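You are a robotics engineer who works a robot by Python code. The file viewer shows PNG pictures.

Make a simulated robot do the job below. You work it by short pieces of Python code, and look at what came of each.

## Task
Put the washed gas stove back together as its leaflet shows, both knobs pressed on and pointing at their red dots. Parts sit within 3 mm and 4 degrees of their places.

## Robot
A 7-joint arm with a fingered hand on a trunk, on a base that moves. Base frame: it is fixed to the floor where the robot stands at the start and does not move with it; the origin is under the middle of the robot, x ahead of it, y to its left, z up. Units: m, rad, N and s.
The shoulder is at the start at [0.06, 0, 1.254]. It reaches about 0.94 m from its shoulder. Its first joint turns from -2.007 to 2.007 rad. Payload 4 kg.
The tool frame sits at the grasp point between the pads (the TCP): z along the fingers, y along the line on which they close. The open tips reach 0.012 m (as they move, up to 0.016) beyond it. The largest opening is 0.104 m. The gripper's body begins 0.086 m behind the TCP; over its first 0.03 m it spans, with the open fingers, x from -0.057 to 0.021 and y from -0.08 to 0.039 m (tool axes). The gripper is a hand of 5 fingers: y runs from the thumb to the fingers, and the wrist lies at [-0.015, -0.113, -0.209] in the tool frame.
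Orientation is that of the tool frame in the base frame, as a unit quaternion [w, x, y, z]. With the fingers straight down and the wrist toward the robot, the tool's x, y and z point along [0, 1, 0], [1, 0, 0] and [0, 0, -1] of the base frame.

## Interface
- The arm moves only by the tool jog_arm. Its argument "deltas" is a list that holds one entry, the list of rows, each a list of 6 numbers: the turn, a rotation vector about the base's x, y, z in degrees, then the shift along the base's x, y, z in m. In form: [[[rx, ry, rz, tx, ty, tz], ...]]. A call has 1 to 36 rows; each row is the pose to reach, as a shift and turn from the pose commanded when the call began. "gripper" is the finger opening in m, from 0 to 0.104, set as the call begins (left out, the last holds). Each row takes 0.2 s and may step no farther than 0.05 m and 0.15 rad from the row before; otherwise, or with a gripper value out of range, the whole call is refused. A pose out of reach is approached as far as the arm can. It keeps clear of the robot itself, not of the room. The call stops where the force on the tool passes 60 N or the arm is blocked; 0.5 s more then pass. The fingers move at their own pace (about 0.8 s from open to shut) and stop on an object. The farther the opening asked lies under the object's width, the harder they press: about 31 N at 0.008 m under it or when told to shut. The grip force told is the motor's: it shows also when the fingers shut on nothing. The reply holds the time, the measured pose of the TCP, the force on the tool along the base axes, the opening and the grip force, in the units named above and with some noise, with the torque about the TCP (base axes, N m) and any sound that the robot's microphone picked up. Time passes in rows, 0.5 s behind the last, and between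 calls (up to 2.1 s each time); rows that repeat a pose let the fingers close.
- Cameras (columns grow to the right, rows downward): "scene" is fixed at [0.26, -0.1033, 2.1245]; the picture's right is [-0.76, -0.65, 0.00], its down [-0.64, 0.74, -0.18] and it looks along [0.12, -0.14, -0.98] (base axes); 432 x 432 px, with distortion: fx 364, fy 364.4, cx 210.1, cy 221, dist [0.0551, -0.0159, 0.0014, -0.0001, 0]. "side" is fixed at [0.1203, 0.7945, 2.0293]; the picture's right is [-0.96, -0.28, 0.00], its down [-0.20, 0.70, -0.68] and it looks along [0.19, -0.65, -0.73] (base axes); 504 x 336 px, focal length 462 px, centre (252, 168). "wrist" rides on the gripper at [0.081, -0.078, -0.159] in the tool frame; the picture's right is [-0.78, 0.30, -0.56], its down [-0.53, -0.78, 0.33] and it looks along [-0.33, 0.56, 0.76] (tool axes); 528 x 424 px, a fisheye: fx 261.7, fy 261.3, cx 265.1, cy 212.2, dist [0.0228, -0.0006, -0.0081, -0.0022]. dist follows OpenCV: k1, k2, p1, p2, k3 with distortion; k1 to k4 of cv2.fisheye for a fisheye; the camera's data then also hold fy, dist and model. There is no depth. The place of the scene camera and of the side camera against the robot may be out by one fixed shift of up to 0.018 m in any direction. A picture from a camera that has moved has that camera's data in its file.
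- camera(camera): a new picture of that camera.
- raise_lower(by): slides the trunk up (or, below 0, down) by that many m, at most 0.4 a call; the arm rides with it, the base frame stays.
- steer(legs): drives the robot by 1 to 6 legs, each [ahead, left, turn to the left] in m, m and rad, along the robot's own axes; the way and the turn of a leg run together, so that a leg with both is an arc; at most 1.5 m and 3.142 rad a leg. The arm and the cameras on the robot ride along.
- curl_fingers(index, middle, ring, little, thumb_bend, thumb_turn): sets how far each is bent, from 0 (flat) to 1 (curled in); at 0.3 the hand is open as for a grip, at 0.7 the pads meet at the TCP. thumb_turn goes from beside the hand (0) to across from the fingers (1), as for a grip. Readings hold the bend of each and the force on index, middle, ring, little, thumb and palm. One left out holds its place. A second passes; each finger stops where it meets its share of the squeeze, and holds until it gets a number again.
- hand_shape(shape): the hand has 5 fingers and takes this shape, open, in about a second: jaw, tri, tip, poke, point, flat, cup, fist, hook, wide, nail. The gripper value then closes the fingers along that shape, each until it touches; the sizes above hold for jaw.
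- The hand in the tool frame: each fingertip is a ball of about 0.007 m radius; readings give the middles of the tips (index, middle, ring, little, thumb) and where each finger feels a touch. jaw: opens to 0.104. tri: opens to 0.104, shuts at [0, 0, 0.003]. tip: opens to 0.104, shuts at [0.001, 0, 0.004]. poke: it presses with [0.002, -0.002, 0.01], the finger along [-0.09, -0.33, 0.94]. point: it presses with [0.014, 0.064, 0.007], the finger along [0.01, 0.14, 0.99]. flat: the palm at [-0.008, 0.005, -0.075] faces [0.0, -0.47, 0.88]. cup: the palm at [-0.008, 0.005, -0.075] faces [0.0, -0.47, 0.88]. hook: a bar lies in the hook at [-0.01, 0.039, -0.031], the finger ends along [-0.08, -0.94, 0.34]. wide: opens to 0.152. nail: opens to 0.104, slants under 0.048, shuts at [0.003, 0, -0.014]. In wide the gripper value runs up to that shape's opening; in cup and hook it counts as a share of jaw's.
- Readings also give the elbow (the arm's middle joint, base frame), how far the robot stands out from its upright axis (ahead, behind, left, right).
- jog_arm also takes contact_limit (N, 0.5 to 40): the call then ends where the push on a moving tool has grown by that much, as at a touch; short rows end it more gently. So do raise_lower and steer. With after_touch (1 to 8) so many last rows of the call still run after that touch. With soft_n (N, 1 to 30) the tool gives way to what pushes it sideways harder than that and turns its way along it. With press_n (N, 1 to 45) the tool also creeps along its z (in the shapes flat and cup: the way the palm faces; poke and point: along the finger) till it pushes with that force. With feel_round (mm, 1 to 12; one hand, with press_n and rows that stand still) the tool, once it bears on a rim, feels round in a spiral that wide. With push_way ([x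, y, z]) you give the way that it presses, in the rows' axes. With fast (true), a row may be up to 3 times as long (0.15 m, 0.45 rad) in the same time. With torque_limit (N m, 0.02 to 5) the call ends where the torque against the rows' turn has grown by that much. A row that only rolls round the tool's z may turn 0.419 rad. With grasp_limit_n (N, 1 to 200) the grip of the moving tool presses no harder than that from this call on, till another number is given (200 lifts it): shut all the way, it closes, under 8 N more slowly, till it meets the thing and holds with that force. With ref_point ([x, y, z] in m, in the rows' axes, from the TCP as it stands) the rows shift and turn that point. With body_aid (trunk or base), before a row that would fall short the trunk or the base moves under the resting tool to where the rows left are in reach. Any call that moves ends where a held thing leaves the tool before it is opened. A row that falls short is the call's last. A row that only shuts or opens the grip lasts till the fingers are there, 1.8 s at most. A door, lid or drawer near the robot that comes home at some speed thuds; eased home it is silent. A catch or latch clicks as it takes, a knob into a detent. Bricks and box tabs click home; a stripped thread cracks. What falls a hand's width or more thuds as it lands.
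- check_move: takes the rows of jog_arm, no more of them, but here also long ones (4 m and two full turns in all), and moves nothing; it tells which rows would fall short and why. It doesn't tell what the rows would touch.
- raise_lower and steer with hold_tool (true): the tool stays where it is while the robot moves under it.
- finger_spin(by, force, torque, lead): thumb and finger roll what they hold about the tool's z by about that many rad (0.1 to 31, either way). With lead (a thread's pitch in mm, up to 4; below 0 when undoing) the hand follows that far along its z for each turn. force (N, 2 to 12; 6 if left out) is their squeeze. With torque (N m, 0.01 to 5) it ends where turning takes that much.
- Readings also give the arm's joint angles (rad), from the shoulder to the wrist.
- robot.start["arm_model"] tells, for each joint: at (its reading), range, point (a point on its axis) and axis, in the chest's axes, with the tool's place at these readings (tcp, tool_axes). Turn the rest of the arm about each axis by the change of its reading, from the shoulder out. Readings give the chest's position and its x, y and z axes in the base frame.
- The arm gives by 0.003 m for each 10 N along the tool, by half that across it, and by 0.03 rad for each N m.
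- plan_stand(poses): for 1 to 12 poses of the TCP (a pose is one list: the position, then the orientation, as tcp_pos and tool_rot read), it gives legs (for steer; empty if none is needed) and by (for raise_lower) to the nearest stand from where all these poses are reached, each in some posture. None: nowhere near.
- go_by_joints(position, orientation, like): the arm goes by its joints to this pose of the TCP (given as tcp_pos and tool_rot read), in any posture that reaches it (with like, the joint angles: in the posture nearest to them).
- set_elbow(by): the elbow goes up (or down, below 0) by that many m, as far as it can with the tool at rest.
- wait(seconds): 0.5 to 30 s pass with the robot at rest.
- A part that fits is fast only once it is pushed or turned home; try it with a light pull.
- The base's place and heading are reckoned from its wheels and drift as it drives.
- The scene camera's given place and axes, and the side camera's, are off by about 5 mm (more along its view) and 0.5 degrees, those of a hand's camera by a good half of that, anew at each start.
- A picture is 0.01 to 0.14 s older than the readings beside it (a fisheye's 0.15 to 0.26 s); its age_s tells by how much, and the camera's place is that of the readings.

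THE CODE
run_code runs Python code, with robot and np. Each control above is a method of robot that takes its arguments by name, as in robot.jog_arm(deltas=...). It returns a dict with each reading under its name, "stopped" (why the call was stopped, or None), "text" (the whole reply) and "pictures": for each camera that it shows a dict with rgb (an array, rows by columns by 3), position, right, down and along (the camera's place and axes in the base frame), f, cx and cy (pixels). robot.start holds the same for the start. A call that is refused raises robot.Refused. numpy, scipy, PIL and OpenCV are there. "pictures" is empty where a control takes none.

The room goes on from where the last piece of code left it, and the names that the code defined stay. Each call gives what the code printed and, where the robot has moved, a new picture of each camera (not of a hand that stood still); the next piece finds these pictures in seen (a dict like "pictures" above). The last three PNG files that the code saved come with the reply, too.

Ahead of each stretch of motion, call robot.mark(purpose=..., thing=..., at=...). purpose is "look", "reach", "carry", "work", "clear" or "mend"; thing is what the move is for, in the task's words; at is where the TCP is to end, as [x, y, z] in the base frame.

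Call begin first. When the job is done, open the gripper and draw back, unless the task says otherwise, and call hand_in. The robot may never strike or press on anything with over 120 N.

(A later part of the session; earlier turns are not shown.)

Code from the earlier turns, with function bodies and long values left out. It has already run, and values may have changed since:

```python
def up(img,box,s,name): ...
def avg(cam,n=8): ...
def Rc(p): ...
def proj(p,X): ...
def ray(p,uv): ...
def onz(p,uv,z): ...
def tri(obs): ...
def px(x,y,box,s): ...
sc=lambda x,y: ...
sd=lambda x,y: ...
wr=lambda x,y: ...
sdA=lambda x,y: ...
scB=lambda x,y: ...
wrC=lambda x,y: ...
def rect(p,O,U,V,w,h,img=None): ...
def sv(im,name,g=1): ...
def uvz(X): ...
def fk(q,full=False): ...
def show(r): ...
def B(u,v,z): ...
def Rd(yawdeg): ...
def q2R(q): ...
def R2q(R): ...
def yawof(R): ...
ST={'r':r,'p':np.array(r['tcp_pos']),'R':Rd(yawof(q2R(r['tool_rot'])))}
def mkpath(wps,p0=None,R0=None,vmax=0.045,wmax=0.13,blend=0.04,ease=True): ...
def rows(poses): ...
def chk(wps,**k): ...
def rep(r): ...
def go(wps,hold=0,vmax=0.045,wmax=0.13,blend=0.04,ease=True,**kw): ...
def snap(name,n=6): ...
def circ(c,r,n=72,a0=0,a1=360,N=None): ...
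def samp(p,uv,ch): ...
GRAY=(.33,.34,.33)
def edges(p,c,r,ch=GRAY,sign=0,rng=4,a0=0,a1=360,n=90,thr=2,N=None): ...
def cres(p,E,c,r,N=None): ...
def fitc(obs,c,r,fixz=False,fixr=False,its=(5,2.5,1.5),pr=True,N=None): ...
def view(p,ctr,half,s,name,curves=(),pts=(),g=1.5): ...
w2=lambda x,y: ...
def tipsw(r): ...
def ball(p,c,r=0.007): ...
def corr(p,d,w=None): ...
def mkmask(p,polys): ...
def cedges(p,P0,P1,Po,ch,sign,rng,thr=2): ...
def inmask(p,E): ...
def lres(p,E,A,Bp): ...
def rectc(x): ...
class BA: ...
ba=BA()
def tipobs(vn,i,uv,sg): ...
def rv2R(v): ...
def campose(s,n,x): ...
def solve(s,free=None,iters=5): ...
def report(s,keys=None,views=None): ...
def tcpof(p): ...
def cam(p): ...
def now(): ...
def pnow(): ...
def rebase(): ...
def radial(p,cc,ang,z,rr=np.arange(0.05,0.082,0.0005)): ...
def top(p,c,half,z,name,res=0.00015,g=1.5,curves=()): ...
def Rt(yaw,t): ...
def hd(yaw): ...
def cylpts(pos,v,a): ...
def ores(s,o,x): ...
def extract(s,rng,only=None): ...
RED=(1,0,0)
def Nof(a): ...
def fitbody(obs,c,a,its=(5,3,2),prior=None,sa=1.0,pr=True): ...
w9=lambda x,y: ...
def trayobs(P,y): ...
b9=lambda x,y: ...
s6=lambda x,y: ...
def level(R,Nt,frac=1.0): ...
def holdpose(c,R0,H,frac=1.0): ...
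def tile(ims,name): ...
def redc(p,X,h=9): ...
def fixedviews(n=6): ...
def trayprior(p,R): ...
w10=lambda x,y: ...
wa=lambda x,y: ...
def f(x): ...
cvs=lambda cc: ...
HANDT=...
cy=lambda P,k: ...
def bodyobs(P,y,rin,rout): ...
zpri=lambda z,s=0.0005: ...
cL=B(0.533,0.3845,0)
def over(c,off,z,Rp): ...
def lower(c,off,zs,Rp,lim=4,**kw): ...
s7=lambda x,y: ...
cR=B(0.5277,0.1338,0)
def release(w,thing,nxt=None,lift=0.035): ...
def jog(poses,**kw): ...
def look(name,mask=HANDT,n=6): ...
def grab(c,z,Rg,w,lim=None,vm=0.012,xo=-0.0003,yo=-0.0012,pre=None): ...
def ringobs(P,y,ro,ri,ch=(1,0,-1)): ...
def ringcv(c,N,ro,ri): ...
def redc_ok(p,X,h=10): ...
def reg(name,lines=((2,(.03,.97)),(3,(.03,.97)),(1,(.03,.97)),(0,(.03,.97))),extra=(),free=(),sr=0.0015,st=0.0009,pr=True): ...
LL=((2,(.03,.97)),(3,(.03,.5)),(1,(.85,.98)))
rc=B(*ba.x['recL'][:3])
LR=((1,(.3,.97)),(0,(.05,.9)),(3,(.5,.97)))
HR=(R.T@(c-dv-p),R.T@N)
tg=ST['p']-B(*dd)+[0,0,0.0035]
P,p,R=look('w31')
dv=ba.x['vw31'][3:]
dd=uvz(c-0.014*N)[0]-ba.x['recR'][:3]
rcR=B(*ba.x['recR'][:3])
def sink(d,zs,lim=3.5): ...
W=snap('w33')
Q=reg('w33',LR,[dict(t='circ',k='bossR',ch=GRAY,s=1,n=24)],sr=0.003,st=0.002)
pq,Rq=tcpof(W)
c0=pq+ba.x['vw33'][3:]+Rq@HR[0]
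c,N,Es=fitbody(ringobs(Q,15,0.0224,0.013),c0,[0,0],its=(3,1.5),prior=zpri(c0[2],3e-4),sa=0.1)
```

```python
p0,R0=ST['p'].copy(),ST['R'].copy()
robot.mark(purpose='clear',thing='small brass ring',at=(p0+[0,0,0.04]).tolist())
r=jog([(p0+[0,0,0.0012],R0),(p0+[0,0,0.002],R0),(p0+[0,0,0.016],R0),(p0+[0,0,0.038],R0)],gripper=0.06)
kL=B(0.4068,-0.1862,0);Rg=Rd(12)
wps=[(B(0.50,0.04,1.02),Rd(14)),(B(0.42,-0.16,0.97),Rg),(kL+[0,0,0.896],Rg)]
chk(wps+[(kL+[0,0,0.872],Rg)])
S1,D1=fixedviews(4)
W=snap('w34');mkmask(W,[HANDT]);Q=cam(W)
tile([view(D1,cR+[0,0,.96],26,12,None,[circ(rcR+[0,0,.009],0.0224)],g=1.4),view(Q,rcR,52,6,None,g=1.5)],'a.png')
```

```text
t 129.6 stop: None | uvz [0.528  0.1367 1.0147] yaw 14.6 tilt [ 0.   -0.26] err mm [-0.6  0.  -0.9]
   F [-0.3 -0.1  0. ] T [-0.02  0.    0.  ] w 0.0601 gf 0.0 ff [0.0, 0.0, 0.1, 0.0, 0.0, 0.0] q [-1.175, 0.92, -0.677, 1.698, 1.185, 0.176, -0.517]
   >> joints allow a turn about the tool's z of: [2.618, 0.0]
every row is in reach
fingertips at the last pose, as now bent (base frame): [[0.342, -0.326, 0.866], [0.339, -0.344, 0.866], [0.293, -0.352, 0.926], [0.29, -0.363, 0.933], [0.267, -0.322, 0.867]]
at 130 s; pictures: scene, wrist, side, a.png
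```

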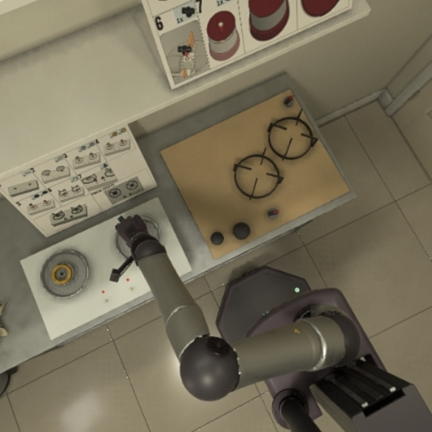

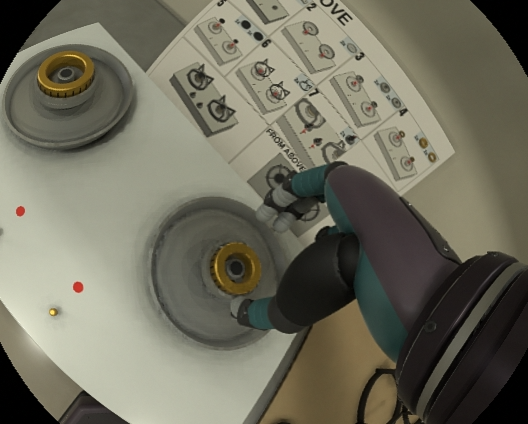

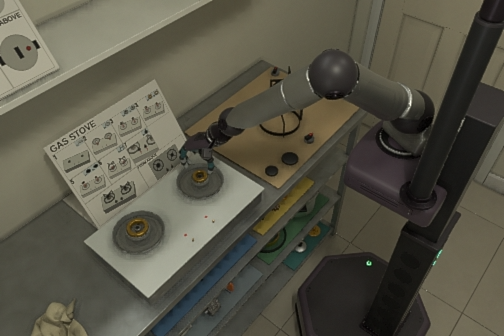

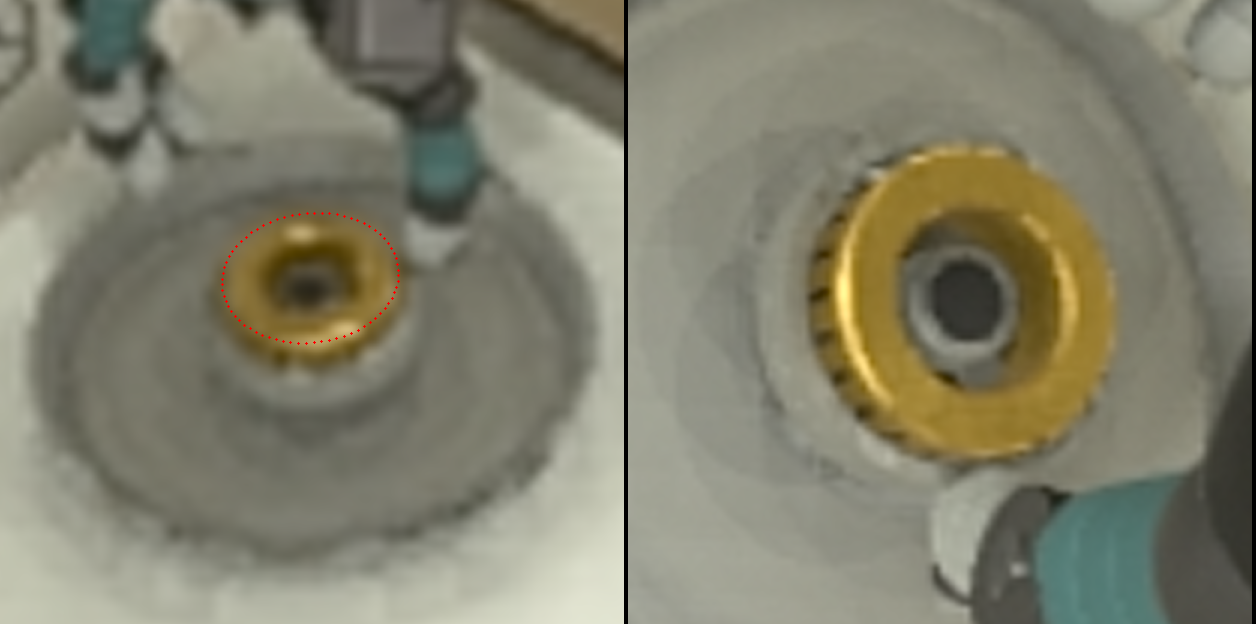

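```python
robot.mark(purpose='reach',thing='large burner cap',at=(kL+[0,0,0.872]).tolist())
r=go(wps,blend=0.04,gripper=0.08,hold=3);print(r['fingertips'])
P,p,R=look('w35')
def capobs(P,y,ro,ch=RED): return [(P,ro,0,y-120,y+40,ch,1),(P,ro,-0.0054,y+65,y+210,ch,1)]
c,N,Es=fitbody(capobs(P,12,0.030),kL+[0,0,0.871],[0,0],its=(4,3,1.5),prior=zpri(0.871,2e-4),sa=1e-4)
view(P,c,(55,55),9,'a.png',[circ(c,0.03),circ(c-[0,0,.0054],0.03)],g=2);
```

```text
t 133.4 stop: None | uvz [ 0.4091 -0.189   0.8965] yaw 11.9 tilt [-0.01 -0.26] err mm [ 2.3 -2.8  0.5]
   F [-0.6 -0.3 -0.3] T [0.01 0.03 0.02] w 0.0799 gf 0.1 ff [0.0, 0.1, 0.1, 0.0, 0.0, 0.0] q [0.398, 1.004, 0.265, 2.311, -0.127, -0.731, -0.415]
   >> mean force: [0.23, -0.02, -0.05]
   >> joints allow a turn about the tool's z of: [6.109, -0.698]
[[0.009, 0.0463, 0.0036], [-0.008, 0.0466, 0.0043], [-0.0247, -0.0061, -0.0562], [-0.0361, -0.0082, -0.0623], [0.0004, -0.0488, 0.003]]
view w35 cmd-meas mm [-1.9  3.3  0.1]
c [ 0.4081 -0.1854  0.8711] lean deg [-0.  0.] n [40, 36] med [0.13, 0.19] sd [0.08 0.09 0.17 0.1  0.1 ]
a.png origin (185, 206) scale 9
at 133 s; pictures: scene, wrist, side, a.png
```

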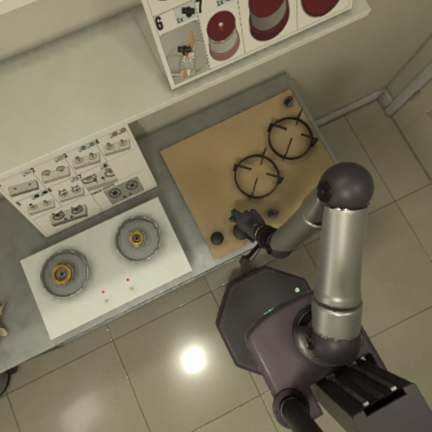

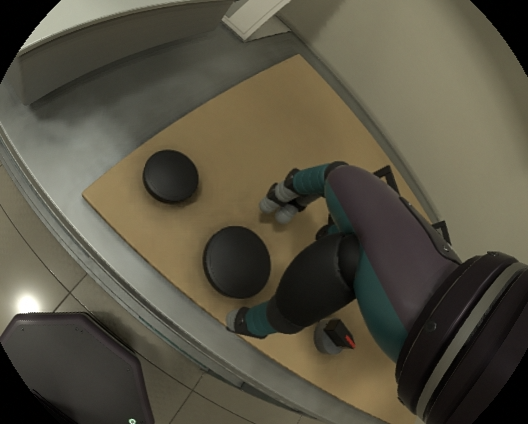

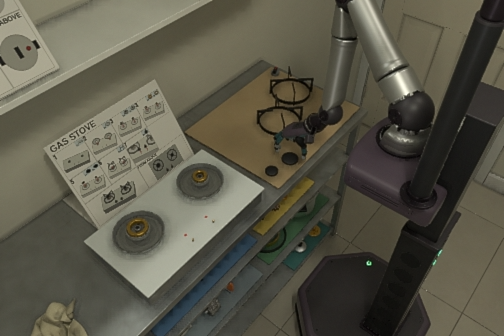

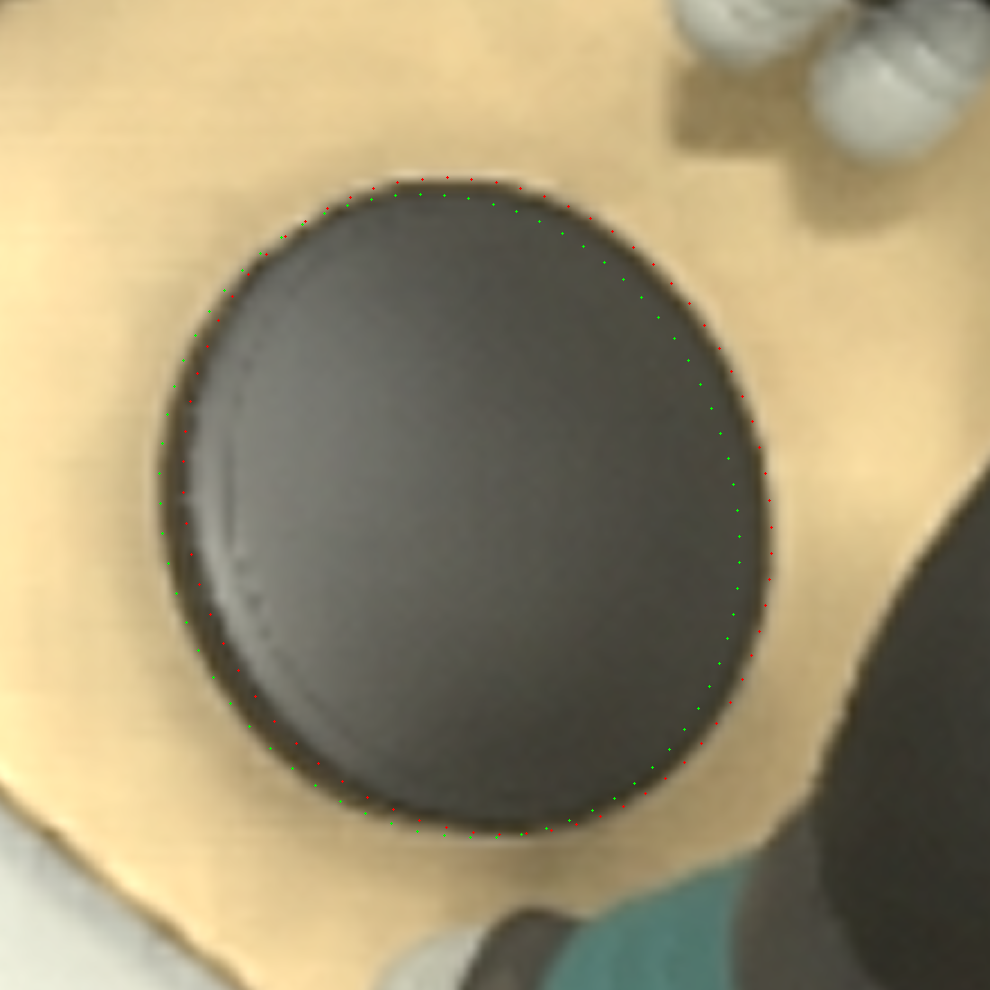

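```python
r=grab(c,0.8718,Rg,0.044,lim=10,pre=0.012,yo=-0.0012,vm=0.009)
assert min(r['finger forces'][i] for i in(0,1,4))>2
zg=(r['tcp_pos'][2]+now()[0][2]+ST['p'][2])/3;print(zg)
Rp=Rd(45)
robot.mark(purpose='carry',thing='large burner cap',at=(cL+[0,0,0.984]).tolist())
lk=cL-Rp[:,0]*0.058-Rp[:,1]*0.01+[0,0,1.004]
wps=[(ST['p']+[0,0,0.12],None),(B(0.50,0.05,1.025),Rd(30)),(lk,Rp)]
chk(wps+[(cL+[0,0,1.0],Rp),(cL+[0,0,0.98],Rp)])
r=go(wps,blend=0.05,hold=4);print(r['fingertips'])
P,p,R=look('w36')
Q=reg('w36',LL,[dict(t='circ',k='bossL',ch=GRAY,s=1,n=24)]);dv=ba.x['vw36'][3:]
crl,Nr,Es=fitbody(ringobs(Q,45,0.0294,0.02),rc+[0,0,0.0092],[0,0],its=(3,1.5),prior=zpri(0.9767,5e-4),sa=0.1)
c0=p+dv+R@np.array([-0.001,-0.0012,zg-0.871])
c,N,Es=fitbody(capobs(Q,45,0.030,GRAY),c0,[0,0],its=(5,3,1.5),prior=zpri(c0[2],3e-4),sa=0.02)
view(Q,np.array([220,245]),(90,70),7,'a.png',[circ(c,0.03,N=N),circ(c-0.0054*N,0.03,N=N),circ(crl,0.02)],g=1.6);
```

```text
t 134.7 stop: None | uvz [ 0.4075 -0.1822  0.8705] yaw 11.9 tilt [-0.01 -0.26] err mm [-1.8  2.6 -1.3]
   F [ 0.  -0.5  0.4] T [-0.01 -0.    0.02] w 0.0799 gf 0.0 ff [0.0, 0.0, 0.0, 0.0, 0.0, 0.1] q [0.37, 1.1, 0.251, 2.272, -0.12, -0.792, -0.426]
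   >> joints allow a turn about the tool's z of: [6.109, -0.698]
t 136.4 stop: None | uvz [ 0.4077 -0.1821  0.8708] yaw 11.9 tilt [-0.01 -0.26] err mm [-1.5  2.7 -1. ]
   F [ 1.1 -0.6  1.3] T [ 0.02 -0.02  0.  ] w 0.052 gf 9.9 ff [4.6, 5.5, 0.0, 0.1, 9.5, 0.1] q [0.37, 1.1, 0.251, 2.272, -0.12, -0.792, -0.426]
   >> mean force: [0.19, 0.22, 0.22]
   >> touch: [[0.007, 0.0277, 0.0048], [-0.0081, 0.0288, 0.0039], -, -, [0.0, -0.0302, 0.0036]]
   >> joints allow a turn about the tool's z of: [6.109, -0.698]
[[0.0097, 0.0322, 0.0041], [-0.0093, 0.0335, 0.0042], [-0.0245, -0.0071, -0.062], [-0.0358, -0.008, -0.0671], [-0.0006, -0.0348, 0.0027]]
0.8713592835393897
every row is in reach
fingertips at the last pose, as now bent (base frame): [[0.665, 0.175, 0.974], [0.673, 0.159, 0.974], [0.642, 0.129, 1.04], [0.645, 0.118, 1.045], [0.606, 0.141, 0.975]]
t 141.0 stop: None | uvz [0.5651 0.3387 1.0018] yaw 45.2 tilt [-0.22  0.04] err mm [-1.9  2.3 -2.2]
   F [-0.5  0.2 -1.1] T [0.03 0.01 0.  ] w 0.0511 gf 10.0 ff [4.5, 5.0, 0.0, 0.1, 9.3, 0.1] q [-0.927, 1.171, -0.269, 0.967, 0.485, 0.4, -0.278]
   >> mean force: [0.37, 0.29, -1.56]
   >> touch: [[0.0063, 0.0269, 0.0042], [-0.0077, 0.0294, 0.0041], -, -, [-0.0001, -0.0303, 0.0026]]
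   >> joints allow a turn about the tool's z of: [1.222, -1.047]
[[0.0087, 0.0312, 0.0038], [-0.0091, 0.0334, 0.0045], [-0.0251, -0.0039, -0.0654], [-0.0373, -0.005, -0.0714], [0.0022, -0.035, 0.0027]]
view w36 cmd-meas mm [ 4.3 -2.5  2.2]
w36 dotL  3 0.01/0.10 | w36 stove 2 23 -0.00/0.11 | w36 stove 1 24 0.29/0.29 | w36 bossL  24 -0.14/0.30 | 
vw36 [-0.4  1.7 -0.6  0.9 -1.3  0.1] [1.2 1.1 1.  0.3 0.3 0.2]
c [0.5327 0.3843 0.9761] lean deg [-2.71  0.02] n [25, 12, 30, 26] med [0.12, 1.41, 0.24, 0.18] sd [0.22 0.11 0.47 5.58 6.66]
c [0.5662 0.3345 1.0013] lean deg [ 1.7  -1.93] n [24, 27] med [0.14, 0.21] sd [0.28 0.11 0.45 5.94 9.41]
a.png origin (130, 175) scale 7
at 141 s; pictures: scene, wrist, side, a.png
```

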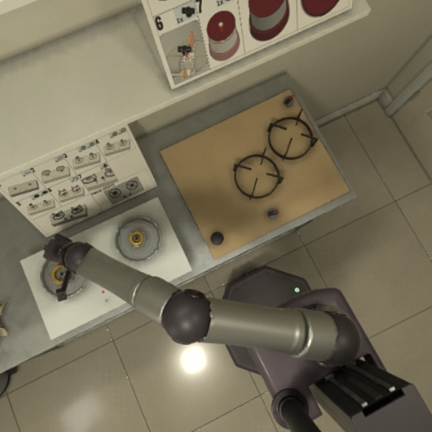

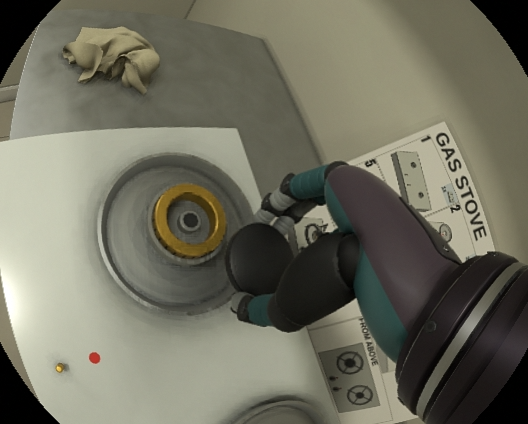

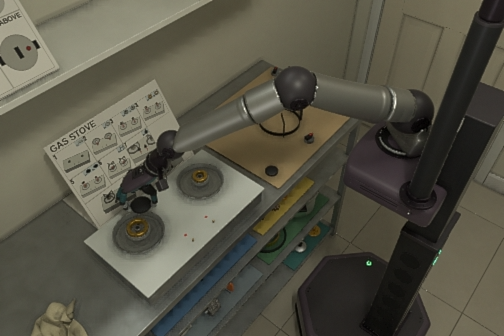

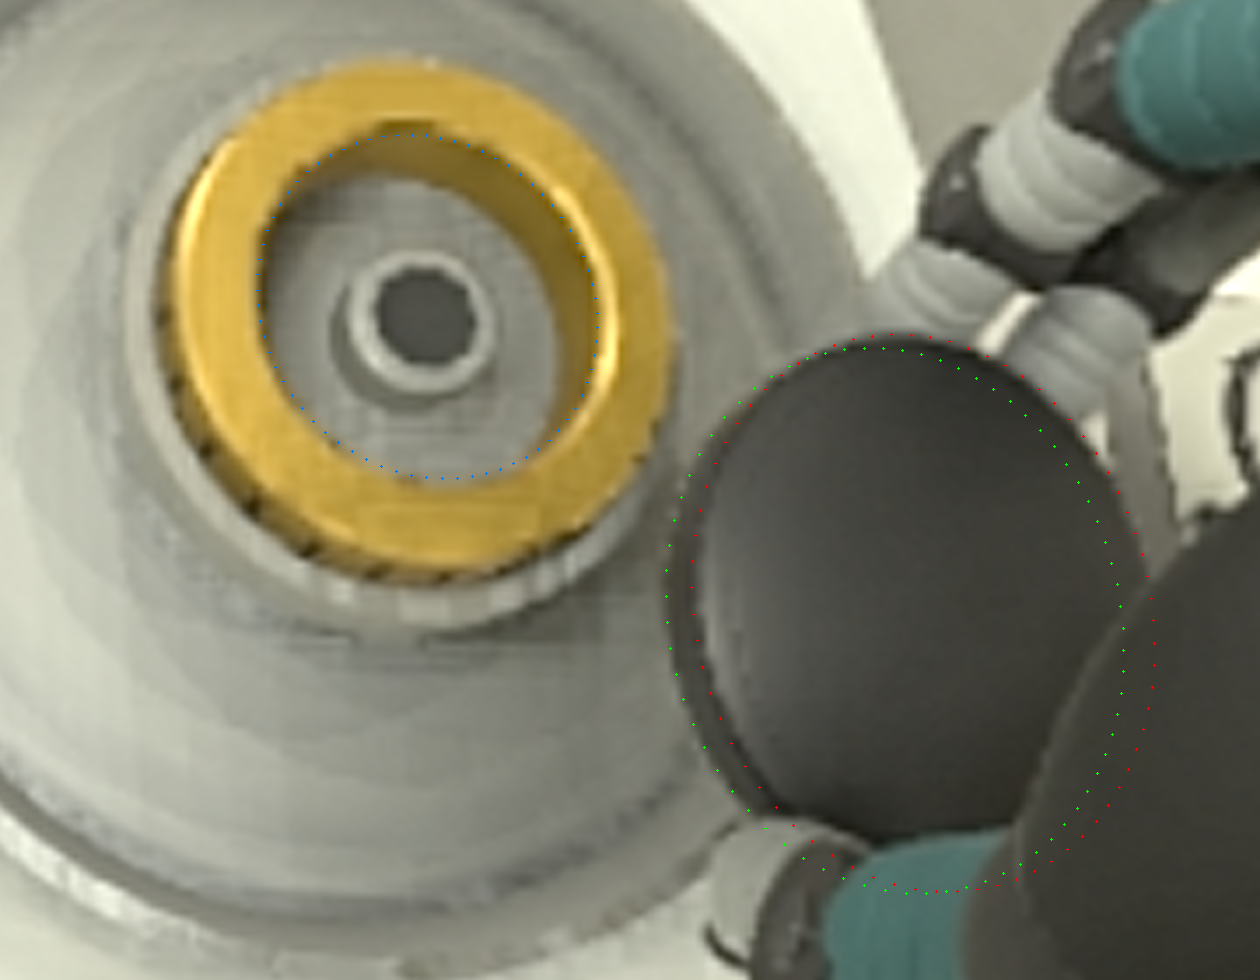

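```python
crl=B(0.533,0.3842,0.9765)
HK=(R.T@(c-dv-p),R.T@N);print(HK)
dd=c-0.008*N-crl;tg=ST['p']-dd*[1,1,0]+[0,0,0.9922-c[2]]
r=go([(tg+[0,0,0.008],ST['R']),(tg,ST['R'])],vmax=0.02,blend=0.008,hold=3)
P,p,R=look('w37')
Q=reg('w37',LL);dv=ba.x['vw37'][3:]
c,N,Es=fitbody(capobs(Q,45,0.030),p+dv+R@HK[0],[0,0],its=(3,1.5),prior=zpri((p+dv+R@HK[0])[2],2e-4),sa=0.02)
dd=c-0.008*N-crl;print('spigot - ring mm',1e3*uvz(dd)[0],'gap',1e3*(c[2]-0.0127-crl[2]))
view(Q,c,(60,50),10,'a.png',[circ(c,0.03,N=N),circ(crl,0.0294),circ(rc,0.0342)],g=1.6);
```

```text
(array([-0.0041, -0.0009,  0.0006]), array([-0.0398, -0.0043, -0.9992]))
t 142.7 stop: None | uvz [0.5328 0.3878 0.9937] yaw 44.9 tilt [-0.09  0.13] err mm [ 3.1 -0.5  1. ]
   F [-0.3 -0.1 -1.1] T [ 0.    0.   -0.01] w 0.0509 gf 9.9 ff [4.3, 5.5, 0.0, 0.0, 9.6, 0.0] q [-1.038, 1.241, -0.353, 0.864, 0.464, 0.44, -0.119]
   >> mean force: [-0.01, 0.21, -1.85]
   >> touch: [[0.0073, 0.027, 0.0037], [-0.0081, 0.0289, 0.0044], -, -, [-0.0014, -0.0298, 0.0025]]
   >> joints allow a turn about the tool's z of: [1.047, -0.873]
view w37 cmd-meas mm [-2.3  0.2 -1.3]
w37 dotL  3 -0.00/0.00 | w37 stove 2 24 0.04/0.14 | w37 stove 3 2 0.68/0.68 | w37 stove 1 4 0.11/0.11 | 
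vw37 [-0.4  0.7 -0.3 -0.8 -0.6 -0.5] [1.4 1.3 1.2 0.3 0.4 0.3]
c [0.5345 0.3837 0.9928] lean deg [ 1.78 -0.66] n [23, 24] med [0.12, 0.25] sd [0.17 0.11 0.24 4.68 9.67]
spigot - ring mm [ 1.292  -0.3804  8.3315] gap 3.6271322978810305
a.png origin (205, 211) scale 10
at 143 s; pictures: scene, wrist, side, a.png
```

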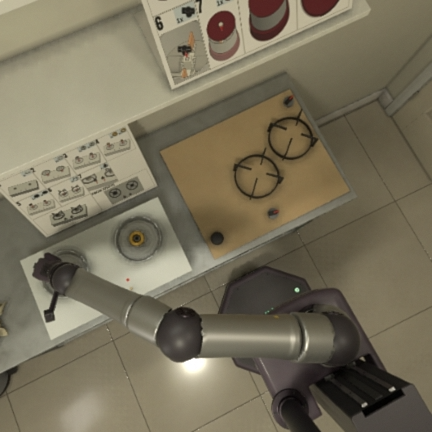

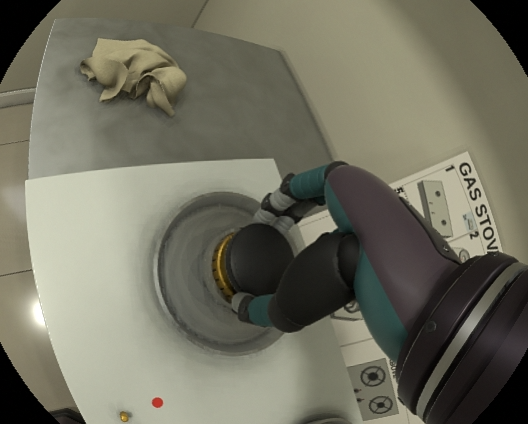

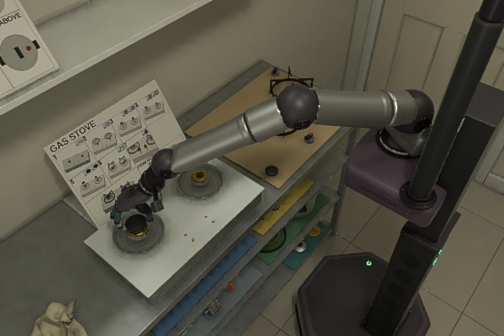

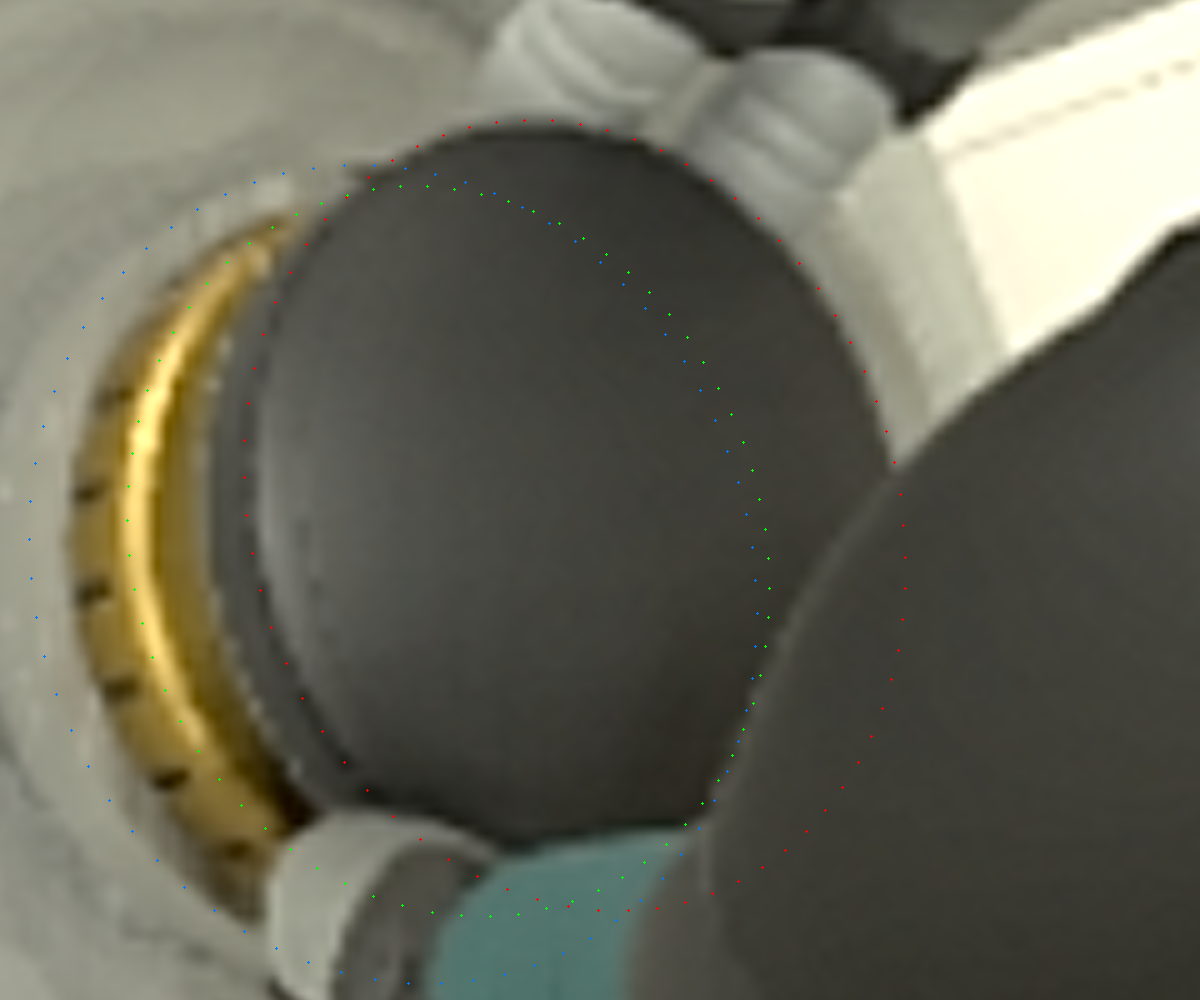

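```python
r=sink(B(-0.0012,0.0004,0),(0.001,0.003,0.0048,0.0065,0.008,0.0095,0.011,0.012,0.013,0.014),lim=4.5)
W=snap('w38');mkmask(W,[HANDT]);Q=reg('w38',LL,sr=0.002,st=0.002)
pq,Rq=tcpof(W);c0=pq+ba.x['vw38'][3:]+Rq@HK[0]
c,N,Es=fitbody(capobs(Q,45,0.030),c0,[0,0],its=(3,1.5),prior=zpri(c0[2],2e-4),sa=0.02)
print('cap underside - ring top mm',1e3*uvz(c-0.0054*N-crl)[0])
view(Q,c,(60,50),8,'a.png',[circ(crl,0.0294),circ(rc,0.0342)],g=1.6);
```

```text
t 145.4 stop: stopped in row 10: the force on the tool changed by as much as was asked; the commanded pose now lies on the row's line, as far along as the tool got | uvz [0.5319 0.3883 0.9857] yaw 45.0 tilt [-0.09  0.13] err mm [ 1.1 -0.2  5.7]
   F [-0.1  0.9 -1.4] T [-0.03 -0.04  0.  ] w 0.0522 gf 9.9 ff [5.0, 5.3, 0.0, 0.0, 9.4, 0.0] q [-1.037, 1.26, -0.349, 0.855, 0.463, 0.431, -0.115]
   >> touch: [[0.0058, 0.0263, 0.0037], [-0.0082, 0.0284, 0.0033], -, -, [-0.0011, -0.0299, 0.0037]]
   >> joints allow a turn about the tool's z of: [1.047, -0.873]
   >> stopped in row 10: the force on the tool changed by as much as was asked; the commanded pose now lies on the row's line, as far along as the tool got
sunk mm 9.144824451589372 8.343326720714138
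w38 dotL  3 0.00/0.00 | w38 stove 2 24 -0.02/0.18 | w38 stove 3 3 0.69/0.69 | w38 stove 1 4 0.09/0.09 | 
vw38 [ 0.   0.6 -0.8 -0.8 -0.3 -1.2] [1.9 1.6 1.4 0.4 0.5 0.3]
c [0.5336 0.3844 0.983 ] lean deg [-1.02 -0.5 ] n [23, 26] med [0.11, 0.15] sd [0.14 0.09 0.2  4.61 9.21]
cap underside - ring top mm [0.7232 0.2564 1.1175]
a.png origin (205, 212) scale 8
at 145 s; pictures: scene, wrist, side, a.png
```

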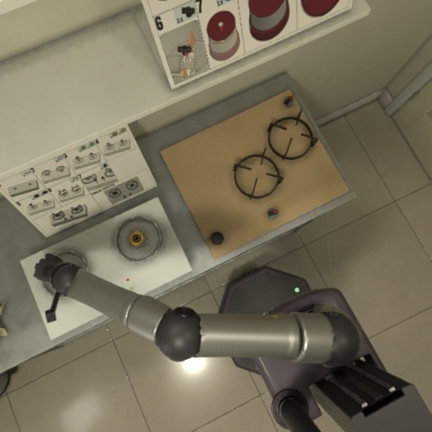

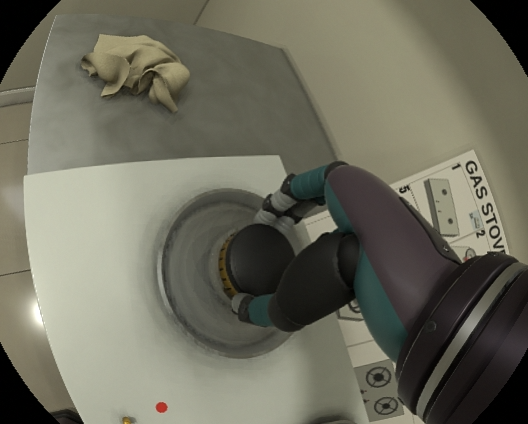

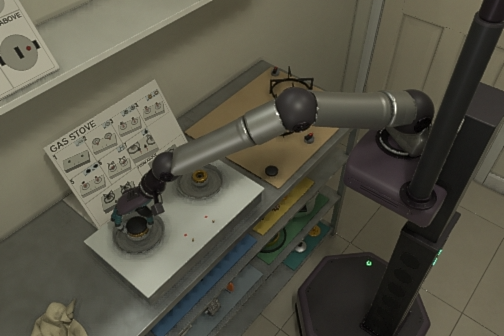

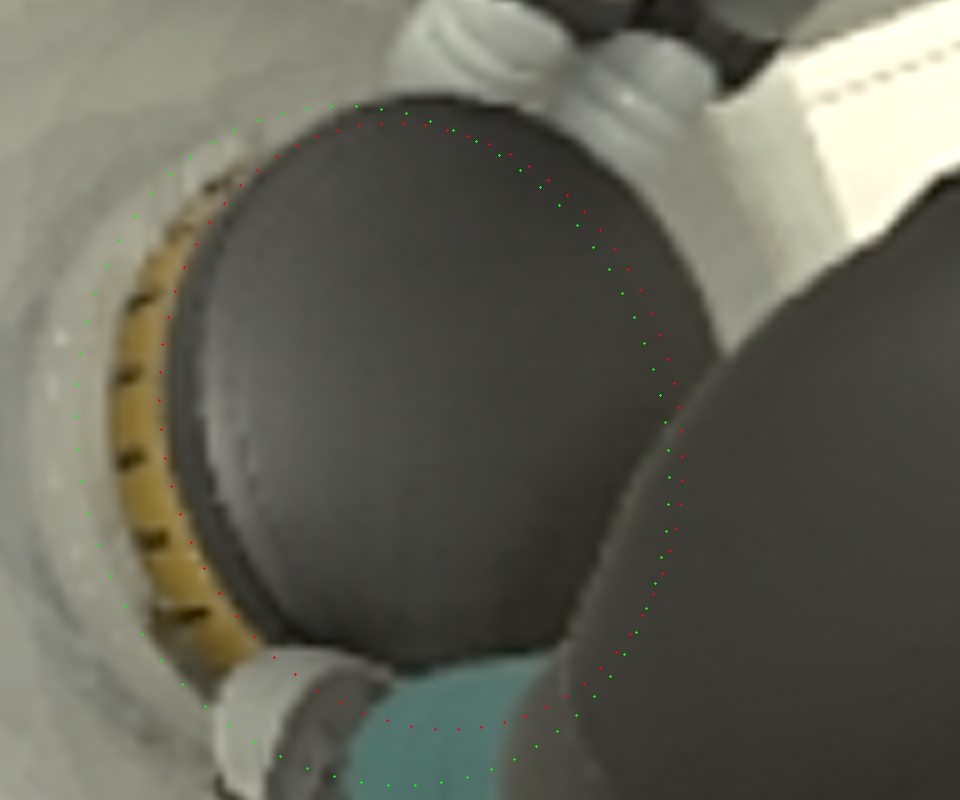

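```python
r=release(0.074,'large burner cap')
kS=B(0.4225,-0.0985,0);Rg=Rd(22)
robot.mark(purpose='reach',thing='small burner cap',at=(kS+[0,0,0.872]).tolist())
wps=[(B(0.51,0.28,1.035),Rd(41)),(B(0.435,-0.06,1.01),Rg),(kS+[0,0,0.95],Rg),(kS+[0,0,0.896],Rg)]
chk(wps+[(kS+[0,0,0.872],Rg)])
r=go(wps,blend=0.04,gripper=0.064,hold=3);print(r['fingertips'])
P,p,R=look('w39')
c,N,Es=fitbody(capobs(P,22,0.023),kS+[0,0,0.871],[0,0],its=(4,3,1.5),prior=zpri(0.871,2e-4),sa=1e-4)
S1,D1=fixedviews(4)
tile([view(P,c,45,7,None,[circ(c,0.023),circ(c-[0,0,.0054],0.023)],g=2),view(D1,cL+[0,0,.97],26,12,None,[circ(crl+[0,0,.0054],0.03)],g=1.5)],'a.png')
```

```text
t 147.4 stop: None | uvz [0.5309 0.3886 1.0185] yaw 45.0 tilt [-0.07  0.25] err mm [-0.5 -0.4 -1.4]
   F [-0.7 -0.1 -0.2] T [-0.03 -0.01 -0.01] w 0.0753 gf 0.0 ff [0.1, 0.0, 0.0, 0.1, 0.0, 0.1] q [-1.044, 1.197, -0.36, 0.876, 0.447, 0.473, -0.106]
   >> joints allow a turn about the tool's z of: [1.047, -0.873]
every row is in reach
fingertips at the last pose, as now bent (base frame): [[0.396, -0.245, 0.866], [0.396, -0.262, 0.866], [0.345, -0.278, 0.926], [0.342, -0.29, 0.932], [0.307, -0.252, 0.867]]
t 151.7 stop: None | uvz [ 0.423  -0.099   0.8938] yaw 22.0 tilt [0.04 0.11] err mm [ 0.5 -0.5 -2.2]
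   F [ 0.3  0.2 -0.1] T [ 0.    0.04 -0.01] w 0.0641 gf 0.0 ff [0.1, 0.0, 0.0, 0.1, 0.1, 0.0] q [0.042, 0.984, 0.197, 2.244, -0.096, -0.691, -0.281]
   >> mean force: [0.08, -0.23, -0.16]
   >> joints allow a turn about the tool's z of: [6.109, -0.698]
[[0.0074, 0.0386, 0.0048], [-0.0092, 0.0384, 0.0038], [-0.0249, -0.0063, -0.0554], [-0.0357, -0.0077, -0.0616], [-0.0001, -0.0399, 0.0033]]
view w39 cmd-meas mm [0.3 1.1 1.5]
c [ 0.4216 -0.0982  0.8707] lean deg [-0. -0.] n [40, 36] med [0.12, 0.13] sd [0.12 0.11 0.24 0.1  0.1 ]
at 152 s; pictures: scene, wrist, side, a.png
```

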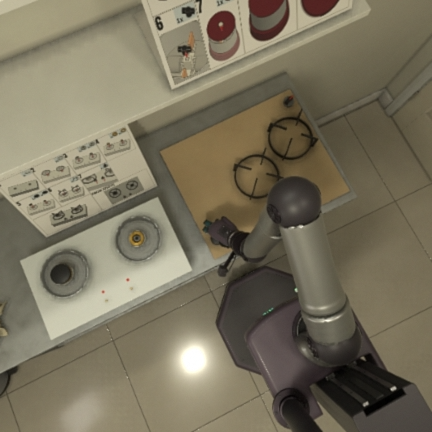

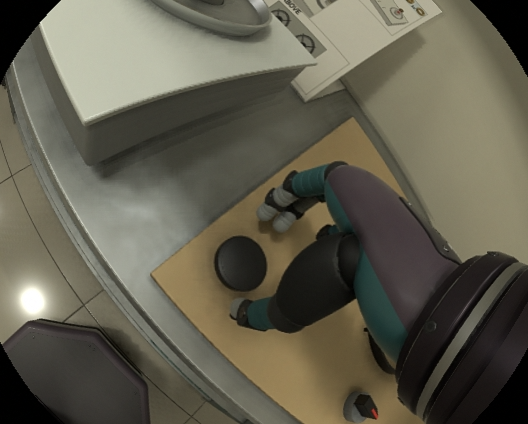

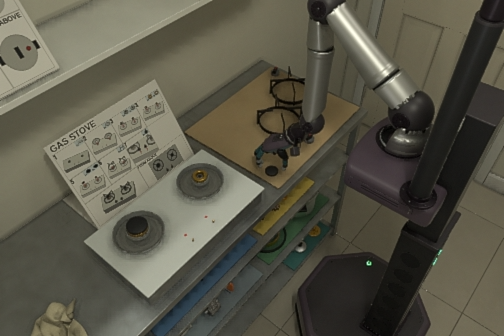

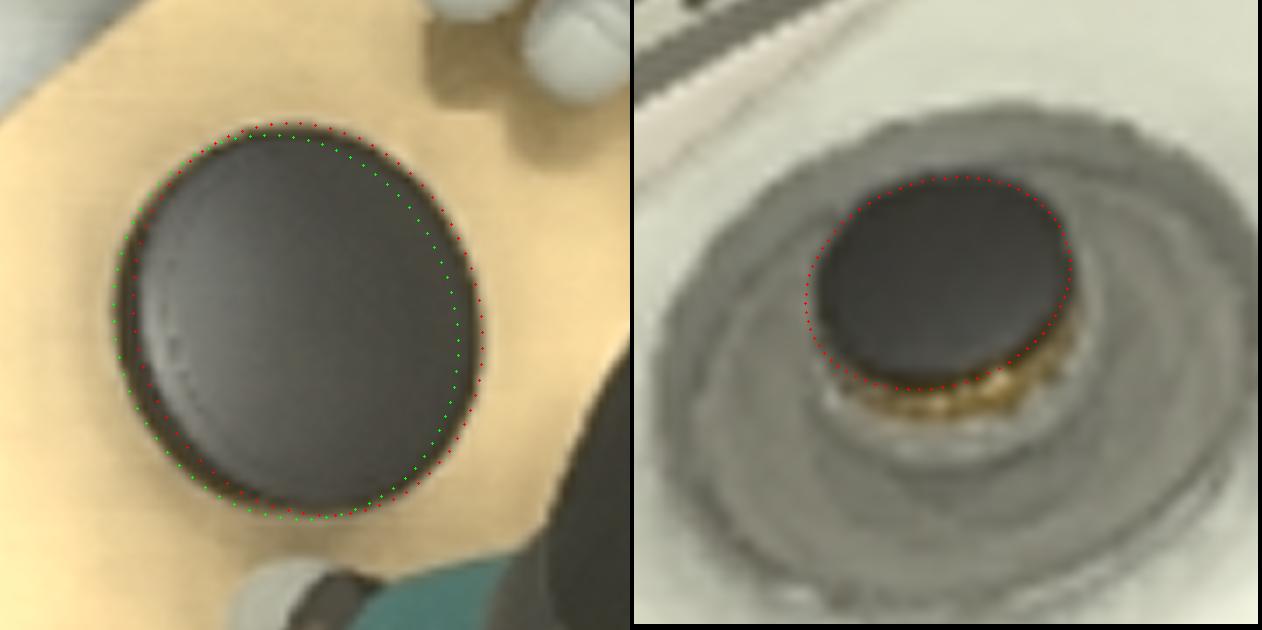

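```python
r=grab(c,0.8718,Rg,0.03,lim=10,pre=0.012,yo=-0.0012,vm=0.009)
assert min(r['finger forces'][i] for i in(0,1,4))>2
zg=(r['tcp_pos'][2]+now()[0][2]+ST['p'][2])/3;print(zg)
Rp=Rd(35)
robot.mark(purpose='carry',thing='small burner cap',at=(cR+[0,0,0.984]).tolist())
lk=cR-Rp[:,0]*0.044-Rp[:,1]*0.012+[0,0,1.002]
wps=[(ST['p']+[0,0,0.125],None),(lk+B(-0.02,-0.04,0.006),Rd(32)),(lk,Rp)]
chk(wps+[(cR+[0,0,1.0],Rp),(cR+[0,0,0.98],Rp)])
r=go(wps,blend=0.045,hold=4);print(r['fingertips'])
P,p,R=look('w40')
Q=reg('w40',LR,[dict(t='circ',k='bossR',ch=GRAY,s=1,n=24)]);dv=ba.x['vw40'][3:]
oo=ringobs(Q,35,0.0224,0.013);crr,Nr,Es=fitbody([oo[0],oo[2],oo[3]],rcR+[0,0,0.009],[0,0],its=(3,1.5),prior=zpri(0.9765,3e-4),sa=0.01)
c0=p+dv+R@np.array([-0.001,-0.0012,zg-0.871])
c,N,Es=fitbody(capobs(Q,35,0.023,GRAY),c0,[0,0],its=(5,3,1.5),prior=zpri(c0[2],3e-4),sa=0.02)
view(Q,np.array([225,245]),(75,60),8,'a.png',[circ(c,0.023,N=N),circ(c-0.0054*N,0.023,N=N),circ(crr,0.013)],g=1.6);
view(Q,crl,(40,32),16,'b.png',[circ(crl+[0,0,.0054],0.03),circ(crl,0.03),circ(rc,0.0342)],g=1.8);
```

```text
t 153.0 stop: None | uvz [ 0.4221 -0.0966  0.8716] yaw 22.1 tilt [0.04 0.11] err mm [-0.5  0.8 -0.2]
   F [-1.  -0.3  0.1] T [-0.01  0.01 -0.04] w 0.0641 gf 0.2 ff [0.1, 0.1, 0.0, 0.0, 0.0, 0.0] q [0.028, 1.065, 0.187, 2.206, -0.094, -0.735, -0.288]
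   >> joints allow a turn about the tool's z of: [5.934, -0.698]
t 154.9 stop: None | uvz [ 0.4236 -0.0983  0.8705] yaw 22.0 tilt [-0.18 -0.42] err mm [ 1.1 -0.8 -1.3]
   F [-0.   0.3 -1.1] T [ 0.   -0.03  0.  ] w 0.0388 gf 6.9 ff [2.9, 4.1, 0.0, 0.0, 6.5, 0.0] q [0.019, 1.063, 0.183, 2.203, -0.082, -0.724, -0.291]
   >> mean force: [-0.23, 0.11, -0.01]
   >> touch: [[0.0062, 0.0209, 0.0041], [-0.007, 0.0218, 0.0041], -, -, [-0.0001, -0.0234, 0.0027]]
   >> joints allow a turn about the tool's z of: [5.934, -0.698]
[[0.008, 0.0248, 0.0042], [-0.0078, 0.0256, 0.004], [-0.0247, -0.0063, -0.0644], [-0.0358, -0.0072, -0.0691], [-0.0002, -0.029, 0.0033]]
0.8711050429549386
every row is in reach
fingertips at the last pose, as now bent (base frame): [[0.561, -0.064, 0.975], [0.566, -0.08, 0.975], [0.538, -0.103, 1.044], [0.539, -0.114, 1.049], [0.51, -0.084, 0.976]]
t 157.6 stop: None | uvz [0.545  0.0926 1.0019] yaw 35.0 tilt [ 0.05 -0.25] err mm [ 1.9  1.8 -0.1]
   F [ 0.2  0.1 -1. ] T [-0.01  0.02  0.01] w 0.0388 gf 10.2 ff [3.7, 5.3, 0.1, 0.1, 8.8, 0.0] q [-0.391, 0.805, 0.138, 1.733, 0.136, -0.031, -0.302]
   >> mean force: [0.42, 0.04, -0.86]
   >> touch: [[0.0072, 0.0212, 0.0041], [-0.0079, 0.0222, 0.0042], -, -, [-0.0004, -0.0231, 0.0027]]
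   >> joints allow a turn about the tool's z of: [3.142, -3.142]
[[0.009, 0.0253, 0.0042], [-0.0078, 0.0256, 0.004], [-0.0255, -0.0046, -0.0653], [-0.0374, -0.0055, -0.0711], [-0.0002, -0.029, 0.0033]]
view w40 cmd-meas mm [-1.3 -2.5  0.1]
w40 dotR  3 -0.29/0.62 | w40 dotL  3 -0.40/0.52 | w40 stove 1 24 -0.17/0.24 | w40 stove 0 13 0.00/0.11 | w40 stove 3 12 -0.45/0.45 | w40 bossR  24 0.04/0.13 | 
vw40 [-1.1  0.9 -1.2 -1.6 -0.9  0.5] [1.2 1.1 1.1 0.3 0.3 0.2]
c [0.5266 0.1339 0.9766] lean deg [-3.38 -0.53] n [25, 30, 25] med [0.04, 0.12, 0.26] sd [0.17 0.08 0.31 4.9  7.37]
c [0.5438 0.0897 1.0014] lean deg [ 0.77 -0.8 ] n [28, 30] med [0.14, 0.15] sd [ 0.41  0.22  0.73 10.07 10.14]
a.png origin (150, 185) scale 8
b.png origin (82, -9) scale 16
at 158 s; pictures: scene, wrist, side, a.png, b.png
```

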